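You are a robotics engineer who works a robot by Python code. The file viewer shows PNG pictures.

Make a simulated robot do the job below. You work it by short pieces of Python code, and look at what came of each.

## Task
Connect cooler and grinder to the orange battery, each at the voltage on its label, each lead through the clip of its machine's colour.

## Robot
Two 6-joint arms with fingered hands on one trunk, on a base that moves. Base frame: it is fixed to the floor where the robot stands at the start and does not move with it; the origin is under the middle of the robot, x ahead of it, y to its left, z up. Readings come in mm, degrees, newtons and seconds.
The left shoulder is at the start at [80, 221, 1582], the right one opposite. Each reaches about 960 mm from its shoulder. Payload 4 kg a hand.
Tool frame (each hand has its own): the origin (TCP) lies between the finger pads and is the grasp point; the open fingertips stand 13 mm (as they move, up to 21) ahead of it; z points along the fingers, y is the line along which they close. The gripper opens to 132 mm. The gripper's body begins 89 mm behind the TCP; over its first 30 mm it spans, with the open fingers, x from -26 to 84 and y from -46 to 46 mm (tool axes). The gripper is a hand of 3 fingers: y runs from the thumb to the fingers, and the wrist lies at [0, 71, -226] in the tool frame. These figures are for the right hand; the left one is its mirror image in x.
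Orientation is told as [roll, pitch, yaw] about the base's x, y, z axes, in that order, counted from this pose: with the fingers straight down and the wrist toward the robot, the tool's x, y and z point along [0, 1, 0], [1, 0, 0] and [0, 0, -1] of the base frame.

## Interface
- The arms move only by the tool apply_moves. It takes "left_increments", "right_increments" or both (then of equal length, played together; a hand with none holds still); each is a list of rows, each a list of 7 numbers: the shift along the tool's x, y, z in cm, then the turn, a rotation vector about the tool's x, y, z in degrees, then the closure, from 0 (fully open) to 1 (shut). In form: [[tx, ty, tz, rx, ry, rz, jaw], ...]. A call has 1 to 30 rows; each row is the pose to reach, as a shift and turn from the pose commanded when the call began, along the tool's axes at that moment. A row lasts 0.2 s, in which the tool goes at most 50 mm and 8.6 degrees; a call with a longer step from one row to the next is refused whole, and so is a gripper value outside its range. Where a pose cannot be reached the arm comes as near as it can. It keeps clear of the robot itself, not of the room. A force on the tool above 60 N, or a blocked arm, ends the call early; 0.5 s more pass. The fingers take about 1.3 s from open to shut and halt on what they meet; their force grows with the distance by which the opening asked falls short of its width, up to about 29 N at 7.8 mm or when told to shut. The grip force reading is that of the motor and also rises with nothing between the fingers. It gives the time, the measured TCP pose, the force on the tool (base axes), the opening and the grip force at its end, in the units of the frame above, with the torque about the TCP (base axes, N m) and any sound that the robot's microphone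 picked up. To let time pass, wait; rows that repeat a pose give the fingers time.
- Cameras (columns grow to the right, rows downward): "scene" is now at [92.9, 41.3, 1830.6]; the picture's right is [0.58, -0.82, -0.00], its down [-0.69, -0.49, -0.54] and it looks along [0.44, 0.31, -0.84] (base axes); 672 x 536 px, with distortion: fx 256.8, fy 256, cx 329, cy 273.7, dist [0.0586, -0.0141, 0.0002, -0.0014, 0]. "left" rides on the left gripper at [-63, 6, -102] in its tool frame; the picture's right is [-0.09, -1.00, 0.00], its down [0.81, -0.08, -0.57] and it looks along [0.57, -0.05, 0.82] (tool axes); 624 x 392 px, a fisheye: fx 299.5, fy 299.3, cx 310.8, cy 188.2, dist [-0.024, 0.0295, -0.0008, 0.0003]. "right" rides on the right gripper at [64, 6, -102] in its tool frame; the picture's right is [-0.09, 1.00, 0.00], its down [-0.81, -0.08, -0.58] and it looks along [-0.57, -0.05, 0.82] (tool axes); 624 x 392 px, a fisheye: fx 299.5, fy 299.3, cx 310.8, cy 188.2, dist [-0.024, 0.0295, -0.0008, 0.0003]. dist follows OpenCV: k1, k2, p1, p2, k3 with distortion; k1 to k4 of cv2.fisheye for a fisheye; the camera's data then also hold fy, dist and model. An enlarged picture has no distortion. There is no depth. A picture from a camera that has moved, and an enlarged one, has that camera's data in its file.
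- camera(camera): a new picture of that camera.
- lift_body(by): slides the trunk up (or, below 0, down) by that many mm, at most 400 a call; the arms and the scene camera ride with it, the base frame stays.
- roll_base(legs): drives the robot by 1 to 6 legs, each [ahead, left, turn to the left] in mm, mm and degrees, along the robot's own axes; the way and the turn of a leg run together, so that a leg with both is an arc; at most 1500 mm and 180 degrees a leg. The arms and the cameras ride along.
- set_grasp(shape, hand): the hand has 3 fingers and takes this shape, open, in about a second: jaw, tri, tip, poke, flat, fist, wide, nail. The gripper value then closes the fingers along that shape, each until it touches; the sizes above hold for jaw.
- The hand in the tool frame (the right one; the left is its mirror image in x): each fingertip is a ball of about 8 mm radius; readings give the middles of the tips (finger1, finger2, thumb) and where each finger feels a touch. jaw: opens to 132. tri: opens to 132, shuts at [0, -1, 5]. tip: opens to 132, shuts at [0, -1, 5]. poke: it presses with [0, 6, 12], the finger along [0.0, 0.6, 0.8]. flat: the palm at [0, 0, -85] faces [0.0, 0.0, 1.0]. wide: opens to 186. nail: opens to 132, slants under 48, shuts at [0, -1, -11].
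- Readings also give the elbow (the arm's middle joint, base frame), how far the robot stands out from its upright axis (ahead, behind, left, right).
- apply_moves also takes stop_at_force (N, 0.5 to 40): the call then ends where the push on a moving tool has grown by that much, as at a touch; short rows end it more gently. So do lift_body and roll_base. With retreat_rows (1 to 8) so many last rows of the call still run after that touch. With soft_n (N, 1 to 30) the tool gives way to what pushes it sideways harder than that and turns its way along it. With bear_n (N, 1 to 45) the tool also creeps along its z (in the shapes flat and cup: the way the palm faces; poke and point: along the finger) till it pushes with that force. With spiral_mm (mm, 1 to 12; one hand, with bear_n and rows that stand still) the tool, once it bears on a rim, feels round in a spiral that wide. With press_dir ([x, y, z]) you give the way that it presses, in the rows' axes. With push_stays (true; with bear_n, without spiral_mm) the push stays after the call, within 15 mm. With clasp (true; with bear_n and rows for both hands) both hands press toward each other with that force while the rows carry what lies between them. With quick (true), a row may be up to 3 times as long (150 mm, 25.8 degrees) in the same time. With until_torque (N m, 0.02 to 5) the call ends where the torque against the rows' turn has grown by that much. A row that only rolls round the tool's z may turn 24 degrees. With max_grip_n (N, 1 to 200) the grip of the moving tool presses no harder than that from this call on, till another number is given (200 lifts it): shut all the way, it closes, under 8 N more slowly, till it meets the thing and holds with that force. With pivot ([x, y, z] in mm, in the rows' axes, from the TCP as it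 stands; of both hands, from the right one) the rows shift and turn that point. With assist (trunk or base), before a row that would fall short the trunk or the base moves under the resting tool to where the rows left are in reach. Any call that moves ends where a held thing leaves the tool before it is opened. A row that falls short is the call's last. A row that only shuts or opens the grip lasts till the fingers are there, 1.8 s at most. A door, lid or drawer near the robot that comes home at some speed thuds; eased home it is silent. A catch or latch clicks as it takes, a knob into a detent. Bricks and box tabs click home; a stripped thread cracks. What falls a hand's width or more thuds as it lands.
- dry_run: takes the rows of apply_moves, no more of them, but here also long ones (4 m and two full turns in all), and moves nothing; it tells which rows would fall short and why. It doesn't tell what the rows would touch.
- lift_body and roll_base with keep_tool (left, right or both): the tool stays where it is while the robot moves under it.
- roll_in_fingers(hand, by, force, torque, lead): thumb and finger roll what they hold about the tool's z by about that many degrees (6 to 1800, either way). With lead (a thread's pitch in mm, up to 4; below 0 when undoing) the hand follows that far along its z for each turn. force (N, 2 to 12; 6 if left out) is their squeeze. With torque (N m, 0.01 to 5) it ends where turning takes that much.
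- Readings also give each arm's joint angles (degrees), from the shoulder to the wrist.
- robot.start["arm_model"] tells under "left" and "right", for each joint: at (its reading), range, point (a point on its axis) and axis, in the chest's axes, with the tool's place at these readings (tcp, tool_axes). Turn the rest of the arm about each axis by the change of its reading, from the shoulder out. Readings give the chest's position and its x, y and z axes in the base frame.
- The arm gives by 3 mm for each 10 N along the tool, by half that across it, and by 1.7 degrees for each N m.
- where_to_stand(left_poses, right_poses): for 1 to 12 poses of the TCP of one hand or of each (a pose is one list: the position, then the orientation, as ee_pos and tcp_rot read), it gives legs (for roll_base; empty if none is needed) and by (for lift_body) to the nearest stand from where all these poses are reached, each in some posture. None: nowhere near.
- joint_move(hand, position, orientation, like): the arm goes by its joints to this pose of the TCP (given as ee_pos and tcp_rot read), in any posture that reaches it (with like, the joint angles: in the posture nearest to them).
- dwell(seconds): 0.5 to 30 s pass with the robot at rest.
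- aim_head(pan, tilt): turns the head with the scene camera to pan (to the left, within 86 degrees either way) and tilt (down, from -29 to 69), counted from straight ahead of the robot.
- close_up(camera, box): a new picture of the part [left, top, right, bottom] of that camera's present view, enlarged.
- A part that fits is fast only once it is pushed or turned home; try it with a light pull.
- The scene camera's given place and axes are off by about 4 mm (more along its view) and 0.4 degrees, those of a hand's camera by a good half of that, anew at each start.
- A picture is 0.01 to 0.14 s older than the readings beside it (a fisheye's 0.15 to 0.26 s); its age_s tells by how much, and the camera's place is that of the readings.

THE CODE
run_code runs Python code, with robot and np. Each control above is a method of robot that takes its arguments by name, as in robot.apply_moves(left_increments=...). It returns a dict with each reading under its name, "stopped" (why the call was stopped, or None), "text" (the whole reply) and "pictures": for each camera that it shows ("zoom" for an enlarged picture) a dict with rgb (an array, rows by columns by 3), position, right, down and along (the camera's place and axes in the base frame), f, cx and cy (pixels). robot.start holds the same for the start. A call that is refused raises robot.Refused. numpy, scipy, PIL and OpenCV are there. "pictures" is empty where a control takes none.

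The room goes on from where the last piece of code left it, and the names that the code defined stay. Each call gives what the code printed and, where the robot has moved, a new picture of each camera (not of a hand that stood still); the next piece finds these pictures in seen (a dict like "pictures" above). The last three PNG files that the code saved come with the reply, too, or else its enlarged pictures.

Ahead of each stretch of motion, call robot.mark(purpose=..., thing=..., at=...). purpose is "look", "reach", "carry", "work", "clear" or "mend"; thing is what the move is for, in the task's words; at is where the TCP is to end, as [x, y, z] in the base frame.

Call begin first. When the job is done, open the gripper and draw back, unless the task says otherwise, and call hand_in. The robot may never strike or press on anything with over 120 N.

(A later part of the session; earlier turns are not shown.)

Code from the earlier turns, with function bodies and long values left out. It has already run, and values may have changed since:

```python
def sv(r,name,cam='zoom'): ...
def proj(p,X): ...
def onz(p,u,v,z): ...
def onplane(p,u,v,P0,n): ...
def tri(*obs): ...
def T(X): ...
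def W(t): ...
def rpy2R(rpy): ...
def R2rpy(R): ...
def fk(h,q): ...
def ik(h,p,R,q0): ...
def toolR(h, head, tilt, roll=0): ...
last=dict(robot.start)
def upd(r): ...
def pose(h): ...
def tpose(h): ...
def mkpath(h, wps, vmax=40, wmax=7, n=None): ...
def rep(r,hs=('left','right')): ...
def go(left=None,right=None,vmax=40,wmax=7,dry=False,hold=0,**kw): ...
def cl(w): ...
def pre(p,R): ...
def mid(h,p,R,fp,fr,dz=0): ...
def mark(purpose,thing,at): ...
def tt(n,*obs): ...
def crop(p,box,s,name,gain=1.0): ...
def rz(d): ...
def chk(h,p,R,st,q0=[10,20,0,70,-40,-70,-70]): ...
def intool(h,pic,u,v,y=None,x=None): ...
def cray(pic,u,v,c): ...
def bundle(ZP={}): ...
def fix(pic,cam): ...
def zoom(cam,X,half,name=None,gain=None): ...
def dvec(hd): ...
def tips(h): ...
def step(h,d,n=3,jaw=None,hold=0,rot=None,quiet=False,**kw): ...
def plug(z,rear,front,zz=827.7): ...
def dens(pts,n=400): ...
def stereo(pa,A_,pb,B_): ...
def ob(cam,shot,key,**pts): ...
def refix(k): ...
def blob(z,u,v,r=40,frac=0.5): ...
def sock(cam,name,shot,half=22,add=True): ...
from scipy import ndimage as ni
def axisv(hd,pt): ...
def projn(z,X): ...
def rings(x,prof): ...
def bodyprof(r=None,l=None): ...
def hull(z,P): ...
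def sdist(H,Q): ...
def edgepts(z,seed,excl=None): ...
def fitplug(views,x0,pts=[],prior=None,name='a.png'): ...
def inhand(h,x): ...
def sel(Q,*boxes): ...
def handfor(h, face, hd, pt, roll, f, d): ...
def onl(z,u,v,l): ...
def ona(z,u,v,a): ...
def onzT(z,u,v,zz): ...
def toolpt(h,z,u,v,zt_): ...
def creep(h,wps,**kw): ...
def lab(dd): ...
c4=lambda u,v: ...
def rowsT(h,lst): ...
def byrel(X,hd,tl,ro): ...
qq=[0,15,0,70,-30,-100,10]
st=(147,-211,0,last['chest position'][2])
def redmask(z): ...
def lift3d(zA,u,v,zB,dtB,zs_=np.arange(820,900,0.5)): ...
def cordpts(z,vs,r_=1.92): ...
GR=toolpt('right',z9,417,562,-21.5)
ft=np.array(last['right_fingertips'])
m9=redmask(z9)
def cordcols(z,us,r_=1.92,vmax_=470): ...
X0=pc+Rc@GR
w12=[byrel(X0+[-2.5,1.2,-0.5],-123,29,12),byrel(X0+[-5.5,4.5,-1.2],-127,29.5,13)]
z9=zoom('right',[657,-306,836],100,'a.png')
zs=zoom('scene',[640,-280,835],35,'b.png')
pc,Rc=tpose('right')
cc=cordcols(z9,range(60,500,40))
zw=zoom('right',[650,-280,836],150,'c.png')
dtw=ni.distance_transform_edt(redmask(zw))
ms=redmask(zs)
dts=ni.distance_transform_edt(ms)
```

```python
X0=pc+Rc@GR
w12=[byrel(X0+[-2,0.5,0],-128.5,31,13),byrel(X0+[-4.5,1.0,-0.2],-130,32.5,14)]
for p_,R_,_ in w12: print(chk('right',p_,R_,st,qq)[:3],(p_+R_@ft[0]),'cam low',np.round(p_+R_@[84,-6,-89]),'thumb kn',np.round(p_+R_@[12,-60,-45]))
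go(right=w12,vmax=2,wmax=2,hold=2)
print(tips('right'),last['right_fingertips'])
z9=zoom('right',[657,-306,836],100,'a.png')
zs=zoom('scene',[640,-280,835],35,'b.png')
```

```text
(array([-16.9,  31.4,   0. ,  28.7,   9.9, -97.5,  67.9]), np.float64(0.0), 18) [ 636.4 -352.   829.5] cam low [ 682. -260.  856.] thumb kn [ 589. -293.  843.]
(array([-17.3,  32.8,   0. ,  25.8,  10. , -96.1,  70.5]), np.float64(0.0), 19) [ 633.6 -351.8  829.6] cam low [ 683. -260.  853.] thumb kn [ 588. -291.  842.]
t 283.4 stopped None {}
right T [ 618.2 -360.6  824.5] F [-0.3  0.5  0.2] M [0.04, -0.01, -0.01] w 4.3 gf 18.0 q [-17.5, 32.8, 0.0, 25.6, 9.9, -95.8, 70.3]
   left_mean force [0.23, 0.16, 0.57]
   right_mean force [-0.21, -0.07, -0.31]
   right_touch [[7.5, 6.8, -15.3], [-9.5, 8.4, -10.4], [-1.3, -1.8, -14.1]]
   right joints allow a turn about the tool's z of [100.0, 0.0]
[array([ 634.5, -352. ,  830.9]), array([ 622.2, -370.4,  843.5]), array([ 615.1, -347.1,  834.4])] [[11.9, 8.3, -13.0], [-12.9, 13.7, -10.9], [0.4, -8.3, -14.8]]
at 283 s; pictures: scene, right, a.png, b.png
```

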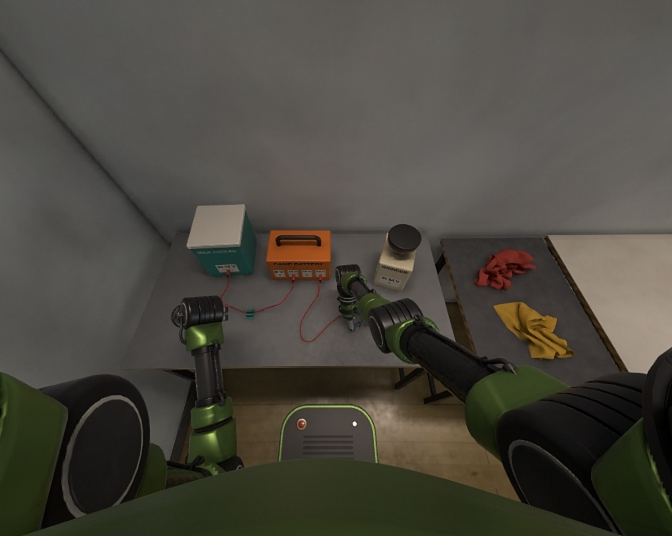

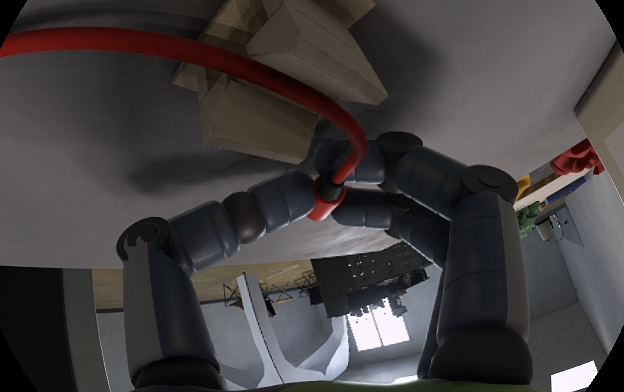

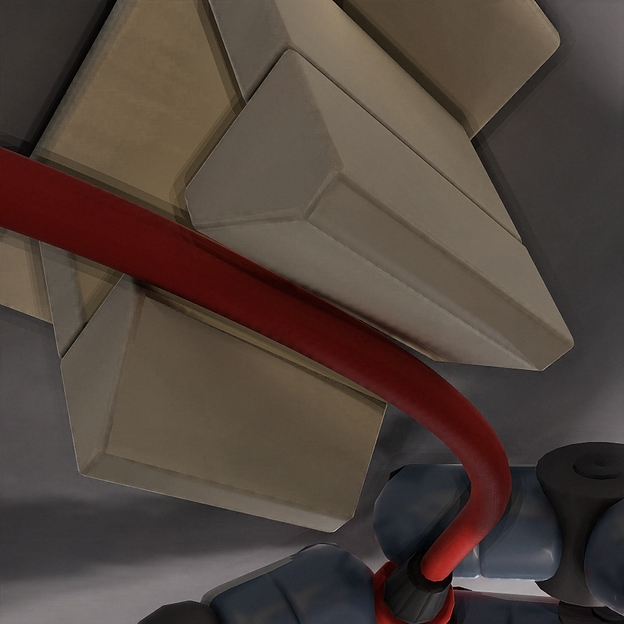

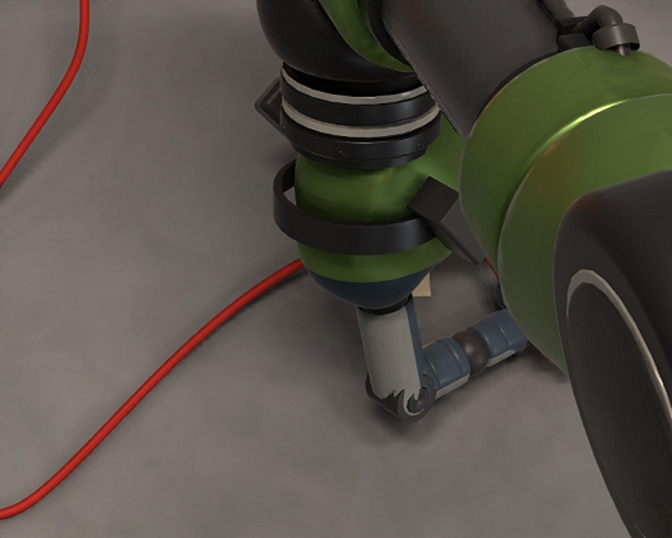

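```python
pc,Rc=tpose('right')
cc=cordcols(z9,range(60,500,40));print(cc)
print(cordpts(z9,range(440,570,25)))
for nm,px,zz_ in (('far lip L',(185,196),836.9),('far lip L top',(192,226),839.3),('near lip R',(386,404),839.3),('near apex R',(353,518),846.3),('far apex R',(544,370),846.3),('far apex L',(305,220),846.3),('near apex L',(110,452),846.3)): print(nm,onzT(z9,*px,zz_))
for u,v in cc[2:10,:2]: print(u,v,[onzT(z9,u,v,zz_) for zz_ in (838,840,842)])
zw=zoom('right',[650,-280,836],150)
dtw=ni.distance_transform_edt(redmask(zw))
ms=redmask(zs);dts=ni.distance_transform_edt(ms)
for u in (298,285,270): print('tri',u,*lift3d(zs,u,dts[200:400,u].argmax()+200,zw,dtw))
zp=zoom('right',pc+Rc@[0,0,-12],60,'c.png')
zl=zoom('left',[650,-310,836],30,'b.png')
```

```text
[[  60.   210.   656.3 -285.1  834.4]
 [ 100.   226.   657.2 -287.   835.5]
 [ 140.   243.   658.  -289.1  836.5]
 [ 180.   261.   658.4 -291.6  836.9]
 [ 220.   280.   659.1 -293.9  838. ]
 [ 260.   300.   659.4 -296.9  838.5]
 [ 300.   320.   660.  -299.6  839.5]
 [ 340.   342.   660.2 -303.   840.2]
 [ 380.   365.   660.4 -306.9  840.8]
 [ 420.   392.   660.  -312.   841.1]
 [ 460.   425.   659.  -318.5  841.6]]
[[ 658.4 -320.9  842. ]
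 [ 645.6 -348.3  828.2]
 [ 610.6 -417.4  792.3]
 [ 633.5 -365.2  824.9]
 [ 641.4 -342.6  838.4]
 [ 638.2 -340.9  840.4]]
far lip L [ 662.3 -289.4  836.9]
far lip L top [ 662.2 -289.4  839.3]
near lip R [ 656.4 -312.6  839.3]
near apex R [ 649.4 -312.5  846.3]
far apex R [ 669.3 -312.7  846.3]
far apex L [ 669.2 -289.6  846.3]
near apex L [ 649.8 -289.8  846.3]
140.0 243.0 [array([ 658.9, -288.2,  838. ]), array([ 660.2, -287.1,  840. ]), array([ 661.4, -286. ,  842. ])]
180.0 261.0 [array([ 659. , -290.9,  838. ]), array([ 660.3, -289.7,  840. ]), array([ 661.5, -288.4,  842. ])]
220.0 280.0 [array([ 659.1, -293.9,  838. ]), array([ 660.3, -292.5,  840. ]), array([ 661.6, -291.1,  842. ])]
260.0 300.0 [array([ 659.1, -297.3,  838. ]), array([ 660.3, -295.7,  840. ]), array([ 661.6, -294.1,  842. ])]
300.0 320.0 [array([ 659.1, -300.9,  838. ]), array([ 660.3, -299.2,  840. ]), array([ 661.5, -297.4,  842. ])]
340.0 342.0 [array([ 658.9, -305.2,  838. ]), array([ 660.1, -303.2,  840. ]), array([ 661.4, -301.2,  842. ])]
380.0 365.0 [array([ 658.6, -310. ,  838. ]), array([ 659.9, -307.8,  840. ]), array([ 661.2, -305.6,  842. ])]
420.0 392.0 [array([ 658., -316.,  838.]), array([ 659.3, -313.4,  840. ]), array([ 660.6, -310.9,  842. ])]
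tri 298 [ 646.9 -263.7  827. ] 13.3
tri 285 [ 644.3 -258.2  826. ] 14.6
tri 270 [ 640.5 -252.   824.5] 14.6
at 283 s; pictures: c.png, b.png
```

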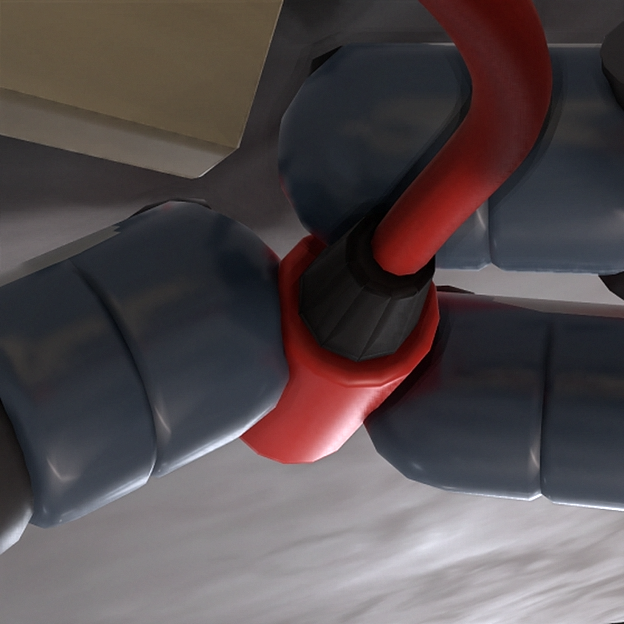

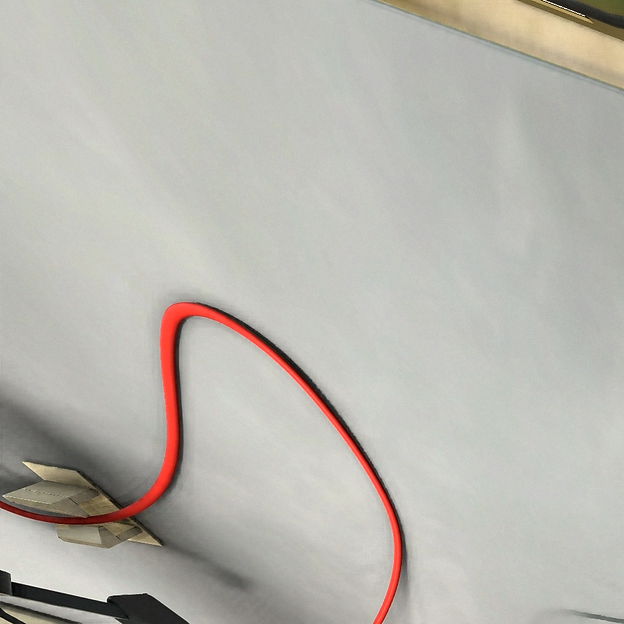

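```python
creep('right',[[0.1,-1.5,-0.5],[0.3,-4,-1],[0.5,-7,-1.2],[0.8,-10,-1.2],[1,-13,-1.2],[1,-15,-1.2],[1,-15,-1.2],[1,-15,-1.2]])
print(tips('right'),last['right_fingertips'])
z9=zoom('right',[657,-306,836],100,'a.png')
zl=zoom('left',[650,-310,836],20,'b.png',gain=1.5)
```

```text
t 285.1 stopped None {}
right T [ 618.8 -374.   823.9] F [-0.6  0.7  0.7] M [0.06, 0.01, -0.01] w 4.1 gf 18.0 q [-15.8, 31.6, 0.0, 27.6, 8.9, -96.9, 69.0]
   left_mean force [-0.2, 0.21, -0.22]
   right_mean force [-0.08, 0.19, -0.21]
   right_touch [[6.8, 6.8, -15.0], [-9.9, 7.9, -10.5], [-0.9, -0.8, -13.8]]
   right joints allow a turn about the tool's z of [100.0, 0.0]
[array([ 634.6, -364.7,  829.3]), array([ 622.9, -383.9,  842.8]), array([ 616.3, -360.9,  834. ])] [[12.5, 7.2, -12.5], [-12.9, 13.7, -10.9], [0.5, -7.7, -14.9]]
at 285 s; pictures: scene, right, a.png, b.png
```

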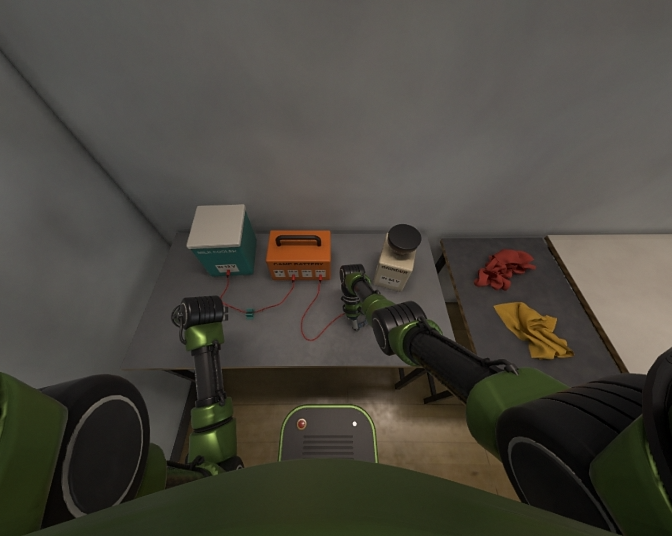

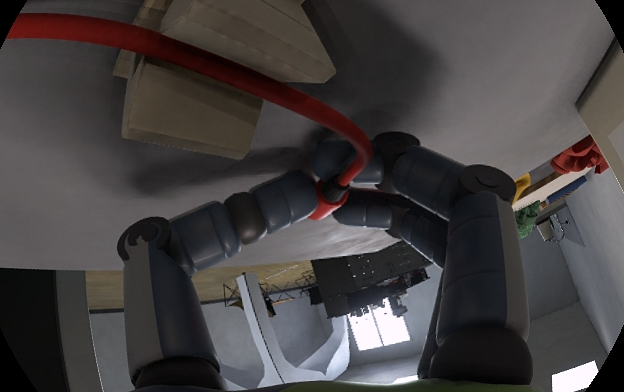

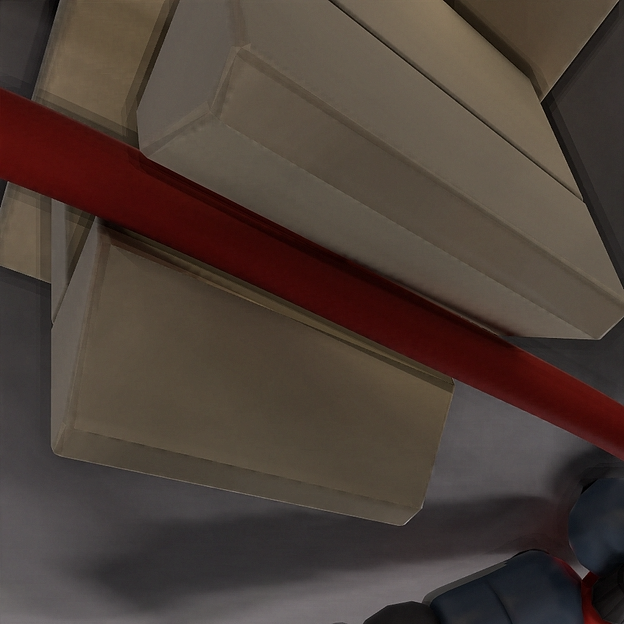

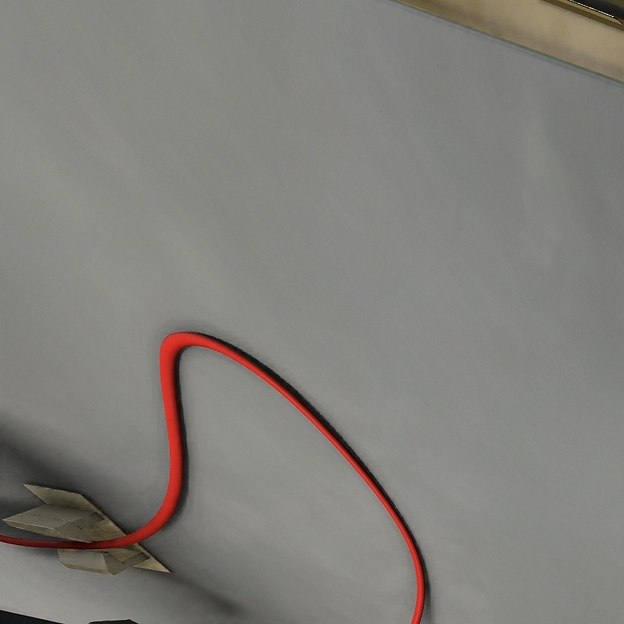

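```python
pc,Rc=tpose('right')
cc=cordcols(z9,[45,70,95,120,470,500,530,560,585],vmax_=480);print(cc)
for nm,px,zz_ in (('far lip L top',(140,148),839.3),('near lip R',(453,386),839.3),('near apex R',(420,510),846.3),('far apex R',(598,339),846.3),('far apex L',(216,120),846.3),('near apex L',(70,428),846.3),('near lip L top',(106,232),839.3)): print(nm,onzT(z9,*px,zz_))
for u,v in cc[:,:2]: print(u,v,[onzT(z9,u,v,zz_) for zz_ in (834,837,840)])
zp=zoom('right',pc+Rc@[0,0,-12],60,'c.png')
crop(zl,(0,440,220,624),3,'b.png',1.6)
```

```text
[[  45.   152.   653.6 -288.2  830.5]
 [  70.   162.   654.3 -289.3  831.4]
 [  95.   173.   654.7 -290.3  832. ]
 [ 120.   185.   654.9 -291.5  832.4]
 [ 470.   354.   660.1 -311.3  840.8]
 [ 500.   369.   660.  -314.2  840.8]
 [ 530.   383.   660.2 -317.   841.2]
 [ 560.   398.   660.2 -320.3  841.3]
 [ 585.   411.   660.7 -322.3  842.3]]
far lip L top [ 661.9 -290.2  839.3]
near lip R [ 655.8 -313.4  839.3]
near apex R [ 648.9 -313.3  846.3]
far apex R [ 668.7 -313.3  846.3]
far apex L [ 668.6 -290.5  846.3]
near apex L [ 649.  -290.4  846.3]
near lip L top [ 656.6 -290.2  839.3]
45.0 152.0 [array([ 655.9, -287.8,  834. ]), array([ 657.9, -287.3,  837. ]), array([ 659.9, -286.9,  840. ])]
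70.0 162.0 [array([ 656. , -288.8,  834. ]), array([ 658. , -288.3,  837. ]), array([ 660. , -287.9,  840. ])]
95.0 173.0 [array([ 656., -290.,  834.]), array([ 658. , -289.4,  837. ]), array([ 660. , -288.8,  840. ])]
120.0 185.0 [array([ 656. , -291.2,  834. ]), array([ 658. , -290.5,  837. ]), array([ 660. , -289.9,  840. ])]
470.0 354.0 [array([ 655.5, -316.9,  834. ]), array([ 657.5, -314.4,  837. ]), array([ 659.5, -312. ,  840. ])]
500.0 369.0 [array([ 655.4, -320.4,  834. ]), array([ 657.4, -317.7,  837. ]), array([ 659.4, -314.9,  840. ])]
530.0 383.0 [array([ 655.3, -324.1,  834. ]), array([ 657.4, -321.1,  837. ]), array([ 659.4, -318.1,  840. ])]
560.0 398.0 [array([ 655.2, -328.3,  834. ]), array([ 657.2, -325. ,  837. ]), array([ 659.3, -321.7,  840. ])]
585.0 411.0 [array([ 655. , -332.2,  834. ]), array([ 657.1, -328.6,  837. ]), array([ 659.1, -325. ,  840. ])]
at 285 s; pictures: c.png, b.png
```

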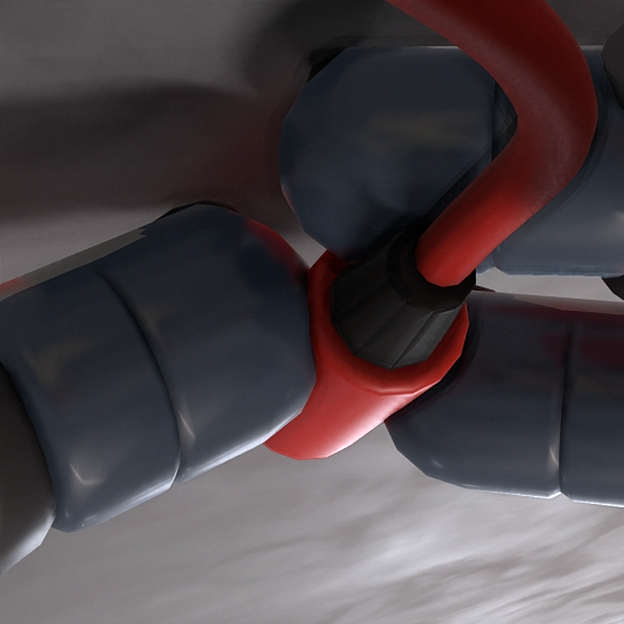

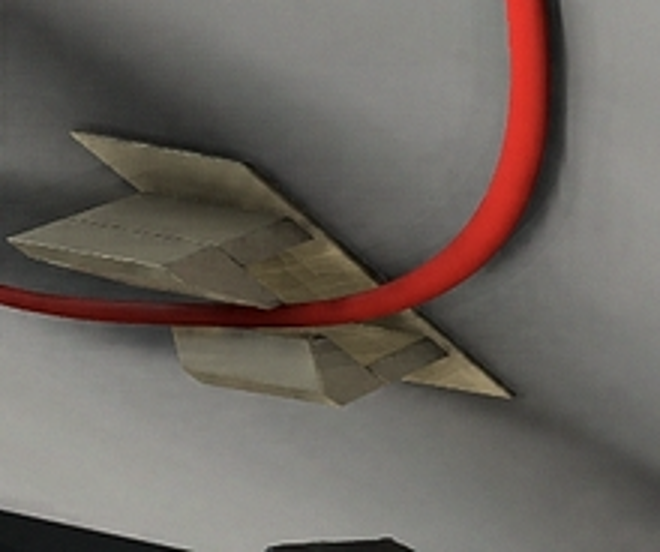

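```python
cl_=lambda u,v:(zl,u/3-0.33,440+v/3-0.33)
print(T(zl['position']))
tt('far apex L',cl_(326,389),(z9,216,120));tt('near apex L',cl_(181,282),(z9,70,428));tt('near lip L bottom',cl_(281,305),(z9,98,218))
dt9=ni.distance_transform_edt(redmask(z9))
dtl=ni.distance_transform_edt(redmask(zl))
for u,v in cc[:,:2]: print(u,v,*lift3d(z9,u,v,zl,dtl,np.arange(824,848,0.25)))
```

```text
[ 470.8  135.8 1092.7]
far apex L [ 666.3 -292.1  844.9] [1.7, 1.7]
near apex L [ 646.  -291.9  845.6] [1.8, 1.8]
near lip L bottom [ 653.7 -291.5  837.2] [2.0, 2.0]
45.0 152.0 [ 654.6 -288.   832. ] 4.1
70.0 162.0 [ 654.8 -289.1  832.2] 4.0
95.0 173.0 [ 655.2 -290.2  832.8] 4.2
120.0 185.0 [ 655.4 -291.4  833. ] 4.0
470.0 354.0 [ 658.2 -313.6  838. ] 3.0
500.0 369.0 [ 658.6 -316.1  838.8] 3.0
530.0 383.0 [ 659.1 -318.6  839.5] 2.7
560.0 398.0 [ 659.3 -321.7  840. ] 3.0
585.0 411.0 [ 659.3 -324.7  840.2] 2.9
at 285 s; pictures: none, as the robot has not moved
```

```python
creep('right',[[0,-2,0],[0,-6,0],[0,-11,0.2],[0,-16,0.4],[0,-21,0.5],[0,-26,0.5],[0,-30,0.5],[0,-32,0.5],[0,-32,0.5]])
print(tips('right'),last['right_fingertips'])
z9=zoom('right',[657,-306,836],100,'a.png')
zl=zoom('left',[650,-310,836],20,gain=1.5)
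crop(zl,(0,440,220,624),3,'b.png',1.6)
zs=zoom('scene',[650,-300,835],20,'c.png')
```

```text
t 287.1 stopped None {}
right T [ 619.9 -405.4  824.6] F [ 0.7 -0.1  0. ] M [-0.01, 0.03, 0.02] w 4.0 gf 17.6 q [-12.4, 28.6, 0.0, 33.2, 6.9, -99.7, 66.3]
   right_touch [[6.9, 8.2, -15.4], [-10.3, 8.2, -9.4], [-0.4, -0.9, -13.1]]
   right joints allow a turn about the tool's z of [100.0, -10.0]
[array([ 635.7, -396.1,  830. ]), array([ 624. , -415.3,  843.5]), array([ 617.4, -392.3,  834.7])] [[12.5, 7.2, -12.5], [-12.9, 13.7, -10.9], [0.5, -7.7, -14.9]]
at 287 s; pictures: scene, right, a.png, b.png, c.png
```

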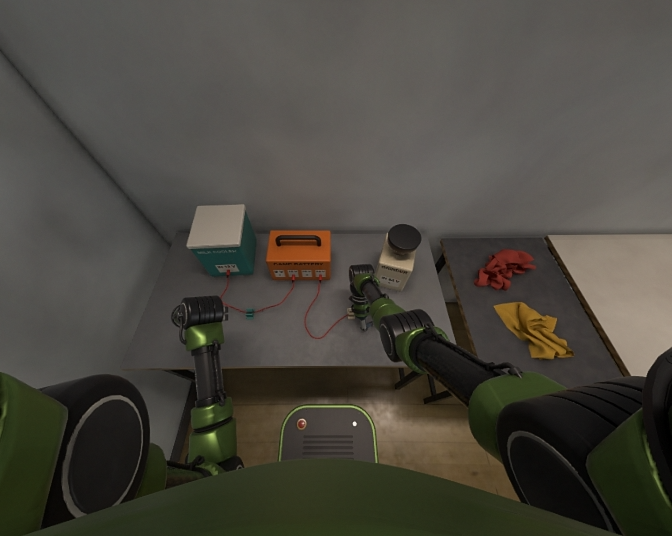

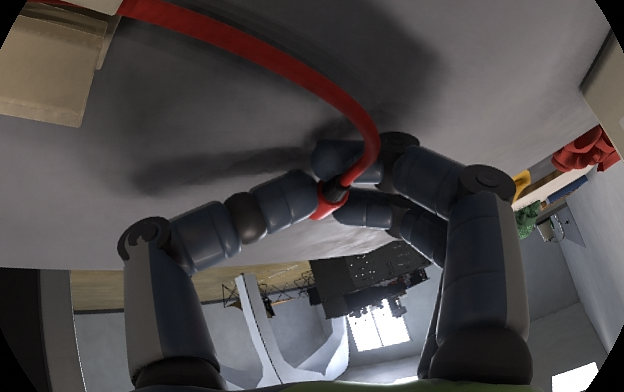

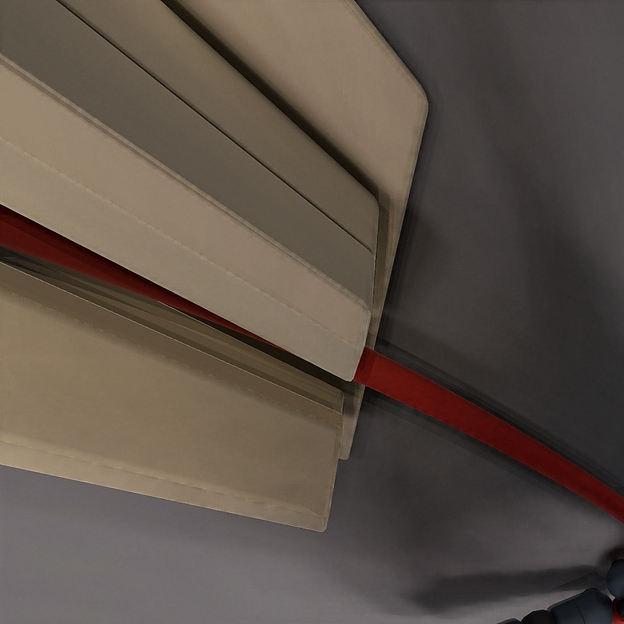

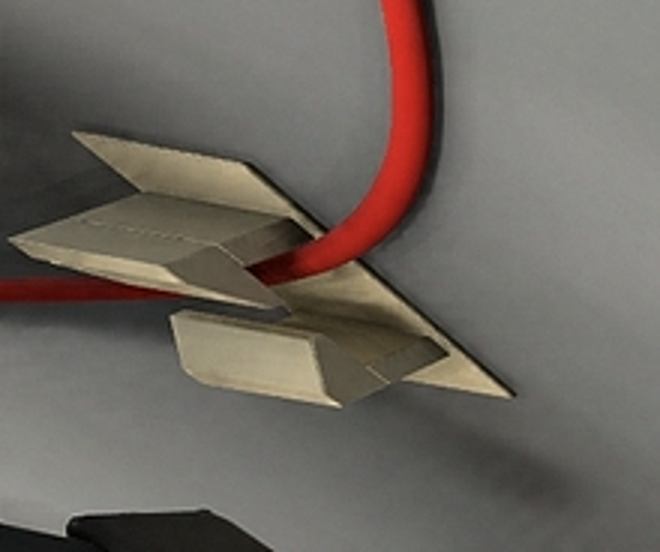

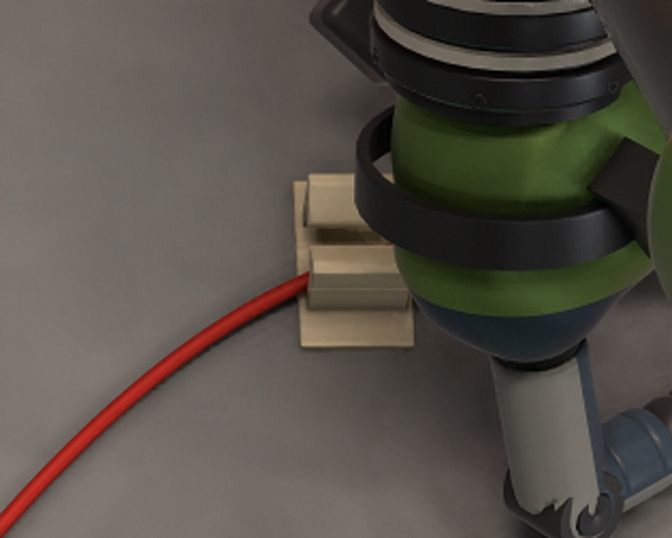

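```python
pc,Rc=tpose('right')
zp=zoom('right',pc+Rc@[-3,0,-12],50,'c.png')
zs=zoom('scene',pc+Rc@[-3,0,-12],14,'b.png')
```

```text
at 287 s; pictures: c.png, b.png
```

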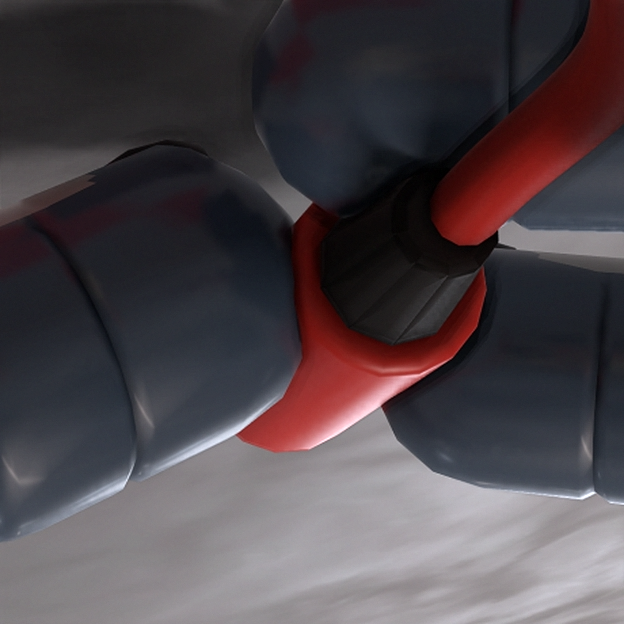

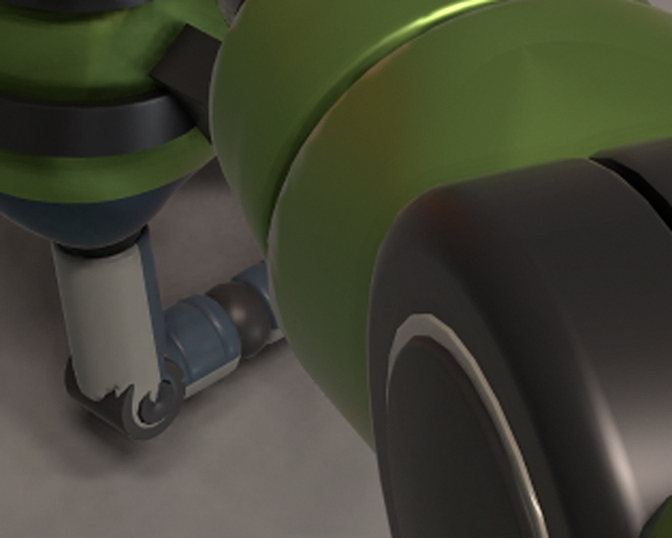

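```python
Qm=np.array([(240,438),(250,444),(262,449),(275,451),(288,451),(300,449),(312,446),(335,436),(360,421),(380,408),(405,391),(430,374),(450,359),(466,342),(479,320),(485,298),(484,275),(294,228),(302,214),(312,204)],float)
x0=[*(pc+Rc@[-16,-6,-3]),-160,-8]
xa=fitplug([(zp,Qm)],x0,pts=[(zp,447,223,-36.7),(zp,390,275,-26.7)],name='a.png');fa,da=inhand('right',xa)
# hold the depth by the two pinch contacts
def pri(x):
    f_=Rc.T@(x[:3]-pc);d_=Rc.T@axisv(x[3],x[4]);out=[]
    up=np.cross(d_,ft[1]-ft[2]);up/=np.linalg.norm(up)
    return [(((ft[1]+ft[2])/2-f_)@up)/0.3]
ft=np.array(last['right_fingertips'])
xb=fitplug([(zp,Qm)],xa,pts=[(zp,447,223,-36.7),(zp,390,275,-26.7)],prior=pri,name='b.png');fb,db=inhand('right',xb)
for nm,c in (('box',[-45,0,-105]),('palm',[-26,-46,-89]),('thumb ball',ft[2]),('front ball',ft[1]),('front nail',[-18,11,0]),('thumb nail',[-5,-6,-3]),('thumb mid',[-9,-33,-33]),('thumb outer',[-13,-72,-50]),('finger kn',[-24,45,-35])):
    print(nm,'behind face',[((f_-np.array(c))@d_).round(1) for f_,d_ in ((fa,da),(fb,db))])
```

```text
face [ 605.8 -414.8  832.3] head -145.7 pitch -11.0 rear [ 627.4 -400.   837.3] cost 1.9
in tool: face [-18.3  -2.9   1.5] rel tilt 37.7 yaw -22.6
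   tip behind face 34.2 offset [ 5.9 -0.3  6.9]
   tip behind face 16.6 offset [-6.7 11.5 -2.3]
   tip behind face 22.3 offset [  2.5 -11.6  -2.8]
face [ 605.8 -414.8  832.3] head -145.6 pitch -11.0 rear [ 627.4 -400.   837.4] cost 2.7
in tool: face [-18.3  -2.9   1.5] rel tilt 37.7 yaw -22.6
   tip behind face 34.1 offset [ 5.9 -0.3  6.9]
   tip behind face 16.6 offset [-6.7 11.6 -2.3]
   tip behind face 22.3 offset [  2.5 -11.6  -2.8]
box behind face [np.float64(46.6), np.float64(46.6)]
palm behind face [np.float64(36.7), np.float64(36.7)]
thumb ball behind face [np.float64(22.3), np.float64(22.3)]
front ball behind face [np.float64(16.6), np.float64(16.6)]
front nail behind face [np.float64(5.4), np.float64(5.4)]
thumb nail behind face [np.float64(11.6), np.float64(11.5)]
thumb mid behind face [np.float64(18.8), np.float64(18.8)]
thumb outer behind face [np.float64(14.4), np.float64(14.4)]
finger kn behind face [np.float64(32.8), np.float64(32.7)]
at 287 s; pictures: a.png, b.png
```

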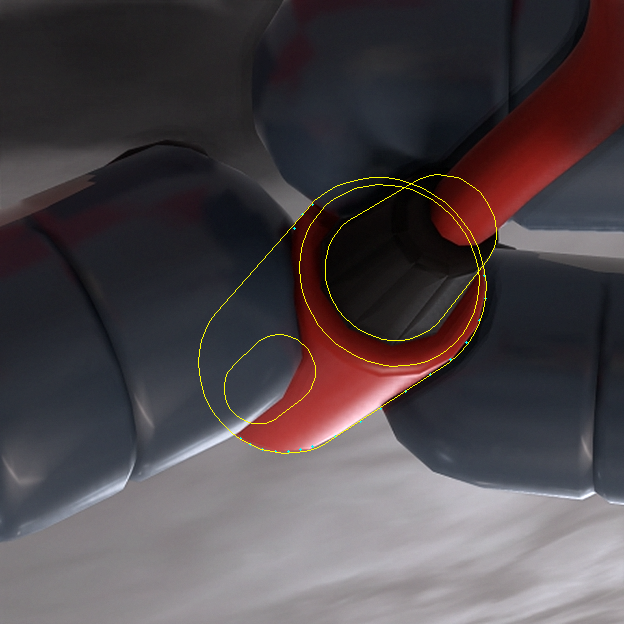

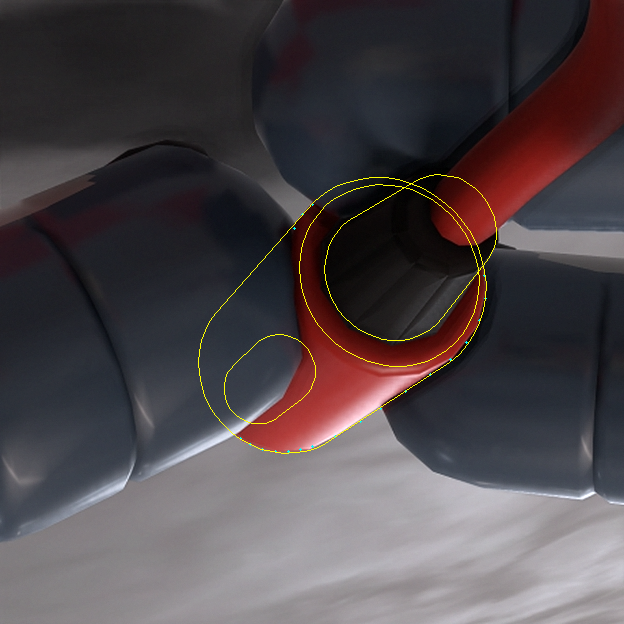

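```python
GF=fb.copy();GD=db.copy()
nG=dvec(-17.7);sG=np.array([768.8,-462.5,871.])
for ro in (0,6,12):
    pI,RI=handfor('right',sG-(8.8+13)*nG,-17.7,0,ro,GF,GD)
    hdI=np.degrees(np.arctan2(-RI[1,0],-RI[0,0]));print(ro,pI,'heading',hdI.round(1),'tilt',np.degrees(np.arcsin(-RI[2,0])).round(1),'y z',RI[2,1].round(2),chk('right',pI+22*nG,RI,st,qq)[:3],'cam low',np.round(pI+RI@[84,0,-89]),'thumb outer',np.round(pI+22*nG+RI@[-13,-72,-50]))
pI,RI=handfor('right',sG-(8.8+13)*nG,-17.7,0,6,GF,GD)
w13=[([632,-428,831],toolR('right',-112,32,12),None),([664,-448,835],toolR('right',-72,33,9),None),([700,-455,843],toolR('right',-30,35,4),None),(pI-[8,-2,3],toolR('right',2,37,-1),None),(pI,RI,None)]
for p_,R_,_ in w13: print(p_,chk('right',p_,R_,st,qq)[:3],'cam low',np.round(p_+R_@[84,0,-89]),'pin',np.round(p_+R_@(GF+8.8*GD)),'relief',np.round(p_+R_@(GF-36.7*GD)))
print(mkpath('right',w13,20,6.5))
```

```text
0 [ 732.7 -454.1  860.7] heading 4.9 tilt 37.7 y z -0.11 (array([ -8.9,   5.6,   0. ,  68. , -61.9, -60.5, -42.3]), np.float64(0.0), 54) cam low [ 612. -452.  879.] thumb outer [ 733. -527.  916.]
6 [ 733.  -453.1  860.4] heading 0.4 tilt 39.8 y z -0.01 (array([ -6.7,   4.2,   0. ,  70.3, -57.1, -56.5, -42.8]), np.float64(0.0), 58) cam low [ 611. -453.  875.] thumb outer [ 732. -531.  908.]
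12 [ 733.3 -452.   860.3] heading -4.6 tilt 41.4 y z 0.09 (array([ -4.3,   3. ,   0. ,  72. , -51.9, -52.4, -43.6]), np.float64(0.0), 63) cam low [ 611. -453.  871.] thumb outer [ 731. -535.  899.]
[632, -428, 831] (array([ -12.3,   24.7,    0. ,   41. ,   -3.4, -105.5,   49.4]), np.float64(0.0), 10) cam low [ 670. -316.  861.] pin [ 616. -448.  837.] relief [ 644. -413.  846.]
[664, -448, 835] (array([ -14.6,   16.3,    0. ,   54.1,  -27.4, -103.6,   12.6]), np.float64(0.0), 11) cam low [ 623. -336.  864.] pin [ 665. -473.  842.] relief [ 664. -428.  849.]
[700, -455, 843] (array([-13.3,   6.8,   0. ,  66.9, -47.7, -84.3, -22.9]), np.float64(0.0), 31) cam low [ 595. -397.  868.] pin [ 718. -472.  851.] relief [ 687. -439.  856.]
[ 725.  -451.1  857.4] (array([ -8. ,   0.4,   0. ,  75.3, -55.1, -58.3, -47.2]), np.float64(0.0), 57) cam low [ 604. -455.  878.] pin [ 749. -456.  867.] relief [ 705. -443.  869.]
[ 733.  -453.1  860.4] (array([ -8.1,   0.9,   0. ,  74.1, -56.9, -58. , -42.5]), np.float64(0.0), 57) cam low [ 611. -453.  875.] pin [ 756. -459.  871.] relief [ 713. -445.  871.]
27
at 287 s; pictures: none, as the robot has not moved
```

```python
go(right=w13,vmax=20,wmax=6.5,dry=True)
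mark('carry',"grinder's lead, grinder plug, to the grinder's socket",pI+22*nG)
go(right=w13,vmax=20,wmax=6.5,hold=2)
print(tips('right'),last['right_fingertips'])
pc,Rc=tpose('right')
z9=zoom('right',pc+Rc@[-12,-2,-5],80,'a.png')
zs=zoom('scene',sG-20*nG,14,'b.png')
zc=zoom('scene',[660,-330,830],45,'c.png')
```

```text
27 every row is in reach
right fingertips at the last pose, as now bent (base frame): [[842.0, 20.0, 862.0], [855.0, 36.0, 876.0], [856.0, 12.0, 872.0]]
t 293.0 stopped None {}
right T [ 731.5 -453.8  860.4] F [ 0.3 -0.2  0.3] M [-0.02, -0.01, 0.02] w 3.2 gf 18.4 q [-8.2, 0.4, 0.0, 74.7, -57.1, -57.8, -42.2]
   left_mean force [0.38, 0.31, 0.06]
   right_mean force [0.04, -0.06, -0.44]
   right_touch [[6.2, 7.8, -15.6], [-9.2, 8.7, -10.3], [-1.9, -1.6, -13.0]]
   right joints allow a turn about the tool's z of [260.0, -70.0]
[array([ 714.2, -449.4,  862.5]), array([ 735.6, -440.6,  875. ]), array([ 720.8, -460.3,  872.5])] [[11.9, 4.4, -12.7], [-12.6, 13.1, -8.7], [0.5, -6.6, -16.1]]
at 293 s; pictures: scene, right, a.png, b.png, c.png
```

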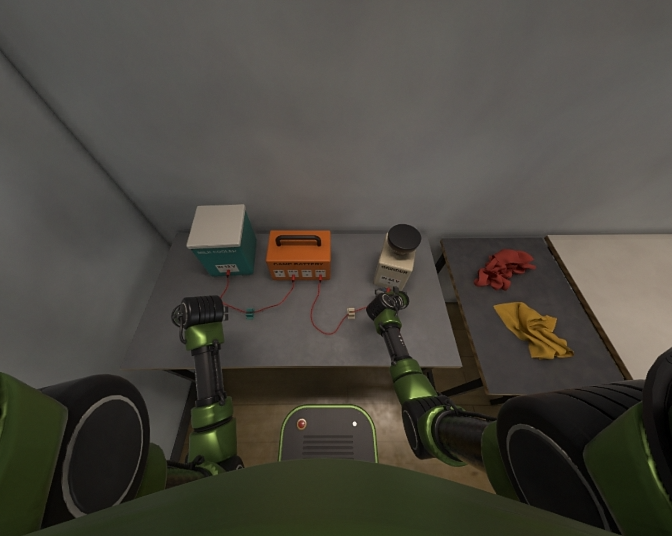

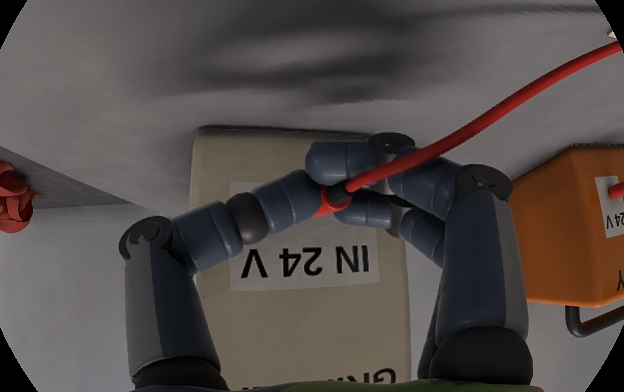

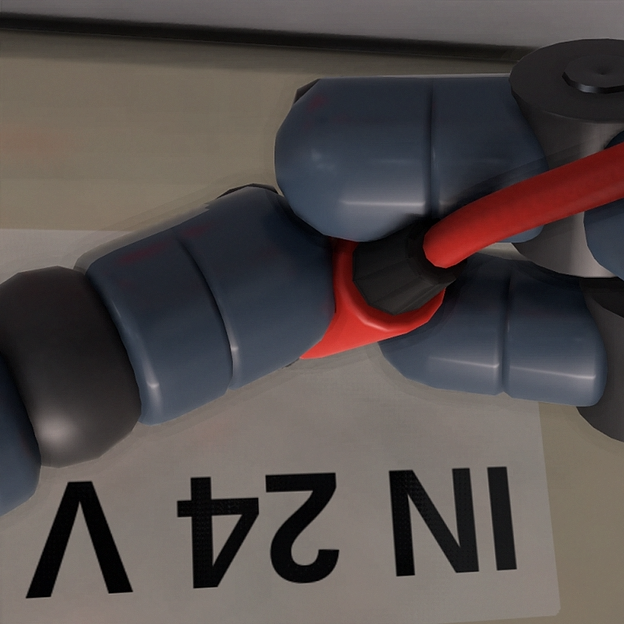

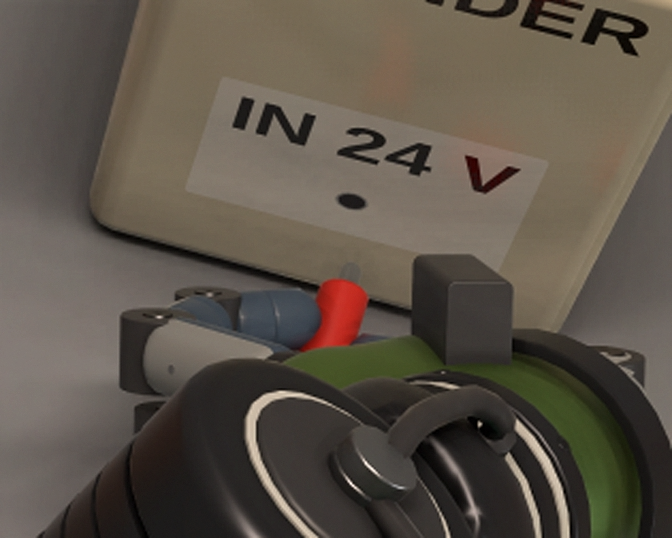

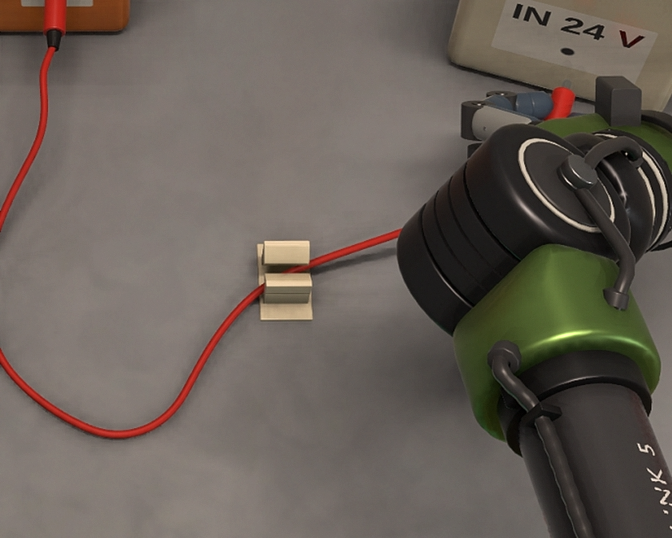

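```python
zs=zoom('scene',sG-20*nG,8,'b.png')
zp=zoom('right',pc+Rc@[-3,0,-12],50,'c.png')
zw=zoom('right',sG,120,'a.png')
```

```text
at 293 s; pictures: b.png, c.png, a.png
```

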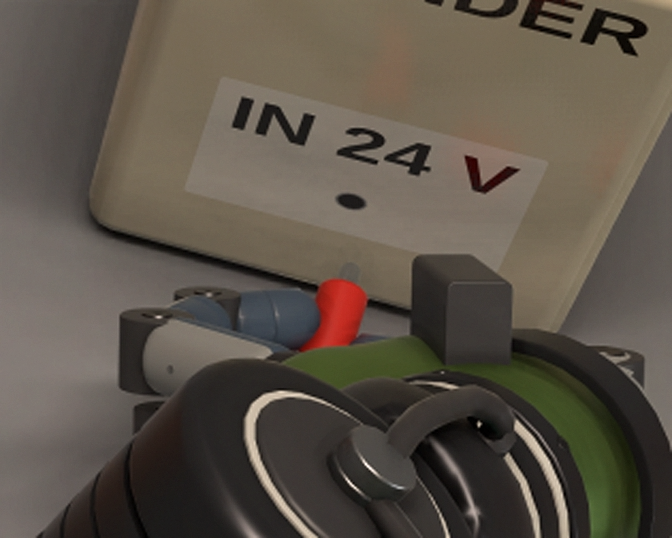

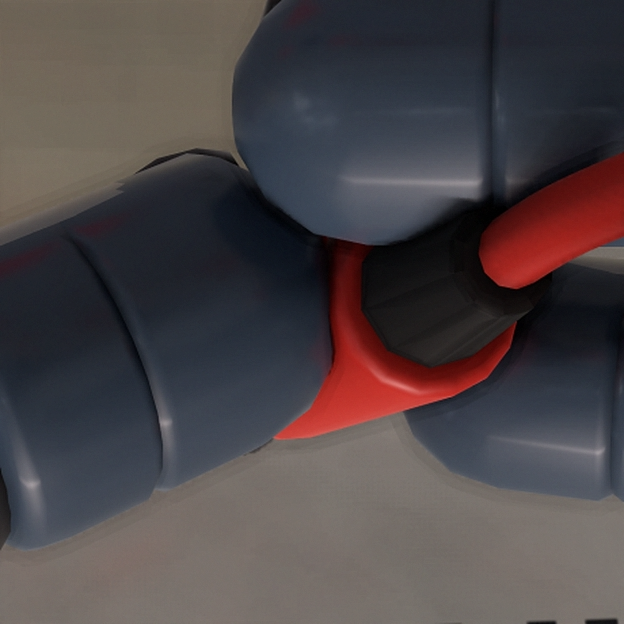

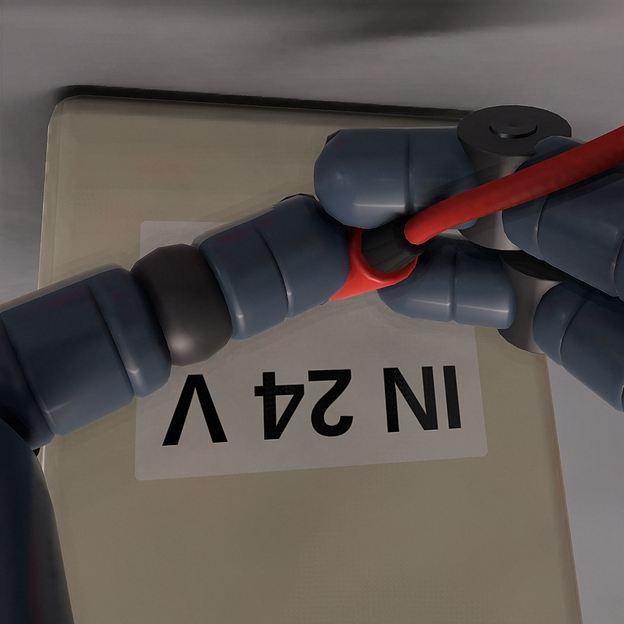

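```python
TL=tt('TL',(zs,222,76),(zw,487,456));TR=tt('TR',(zs,548,159),(zw,135,480))
wd=TL-TR;print('width',np.linalg.norm(wd).round(1),'normal',np.degrees(np.arctan2(wd[1],wd[0]))-90)
hdG=-17.7;nG=dvec(hdG);lG=dvec(hdG+90);Pm=(TL+TR)/2
def onface(z,u,v): return T(onplane(z,u,v,W(Pm),W(nG)))
def fc(X): return np.array([(X-Pm)@nG,(X-Pm)@lG,X[2]])
print('scene: TL,TR,BL,hole',[fc(onface(zs,*p_)) for p_ in ((222,76),(548,159),(186,190),(351,201))])
print('hand: TL,TR,BR,edge',[fc(onface(zw,*p_)) for p_ in ((487,456),(135,480),(141,221))],fc(onface(zp,258,452)))
Qm=np.array([(280,438),(295,438),(315,434),(345,426),(375,418),(405,410),(435,402),(462,392),(484,380),(502,360),(513,335)],float)
ft=np.array(last['right_fingertips'])
xa=fitplug([(zp,Qm)],[*(pc+Rc@GF),-25,-3],pts=[(zp,492,258,-36.7),(zp,424,303,-26.7)],name='a.png');inhand('right',xa);print('face',fc(xa[:3]),'tip',fc(xa[:3]+8.8*axisv(*xa[3:])))
Qs=sel(edgepts(zs,(342,305)),(312,275,372,303),(355,303,372,345))
xs=fitplug([(zp,Qm),(zs,Qs)],xa,pts=[(zp,492,258,-36.7),(zp,424,303,-26.7),(zs,351,269,6.2)],name='b.png');inhand('right',xs);print('face',fc(xs[:3]),'tip',fc(xs[:3]+8.8*axisv(*xs[3:])))
```

```text
TL [ 782.5 -424.   909.6] [0.6, 0.6]
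TR [ 758.3 -500.1  909.5] [0.8, 0.8]
width 79.9 normal -17.656146381037132
scene: TL,TR,BL,hole [array([  0. ,  40.4, 909. ]), array([  0. , -39.2, 909.5]), array([  0. ,  40. , 853.4]), array([  0. ,   0.5, 868.3])]
hand: TL,TR,BR,edge [array([  0. ,  39.3, 909.7]), array([  0. , -40.7, 909.5]), array([  0. , -40.7, 853.4])] [  0.    1.3 873.1]
face [ 740.5 -456.6  870.9] head -21.0 pitch -5.5 rear [ 715.7 -447.   873.5] cost 0.9
in tool: face [-13.7  -2.8  -2.3] rel tilt 42.2 yaw -28.6
   tip behind face 26.2 offset [ 8.6 -2.1  7.2]
   tip behind face 10.6 offset [-5.8 12.1  0.7]
   tip behind face 17.2 offset [ 3.  -9.9 -2.3]
face [-30.1  -3.9 870.9] tip [-21.4  -4.4 870.1]
face [ 743.8 -455.6  870.2] head -19.7 pitch -5.5 rear [ 718.8 -446.7  872.8] cost 9.8
in tool: face [-15.8  -1.9   0.4] rel tilt 42.6 yaw -26.8
   tip behind face 29.1 offset [ 8.5 -3.4  6.6]
   tip behind face 13.2 offset [-5.5 10.6 -0.2]
   tip behind face 20.3 offset [  2.9 -11.5  -2.8]
face [-27.2  -2.  870.2] tip [-18.5  -2.3 869.4]
at 293 s; pictures: a.png, b.png
```

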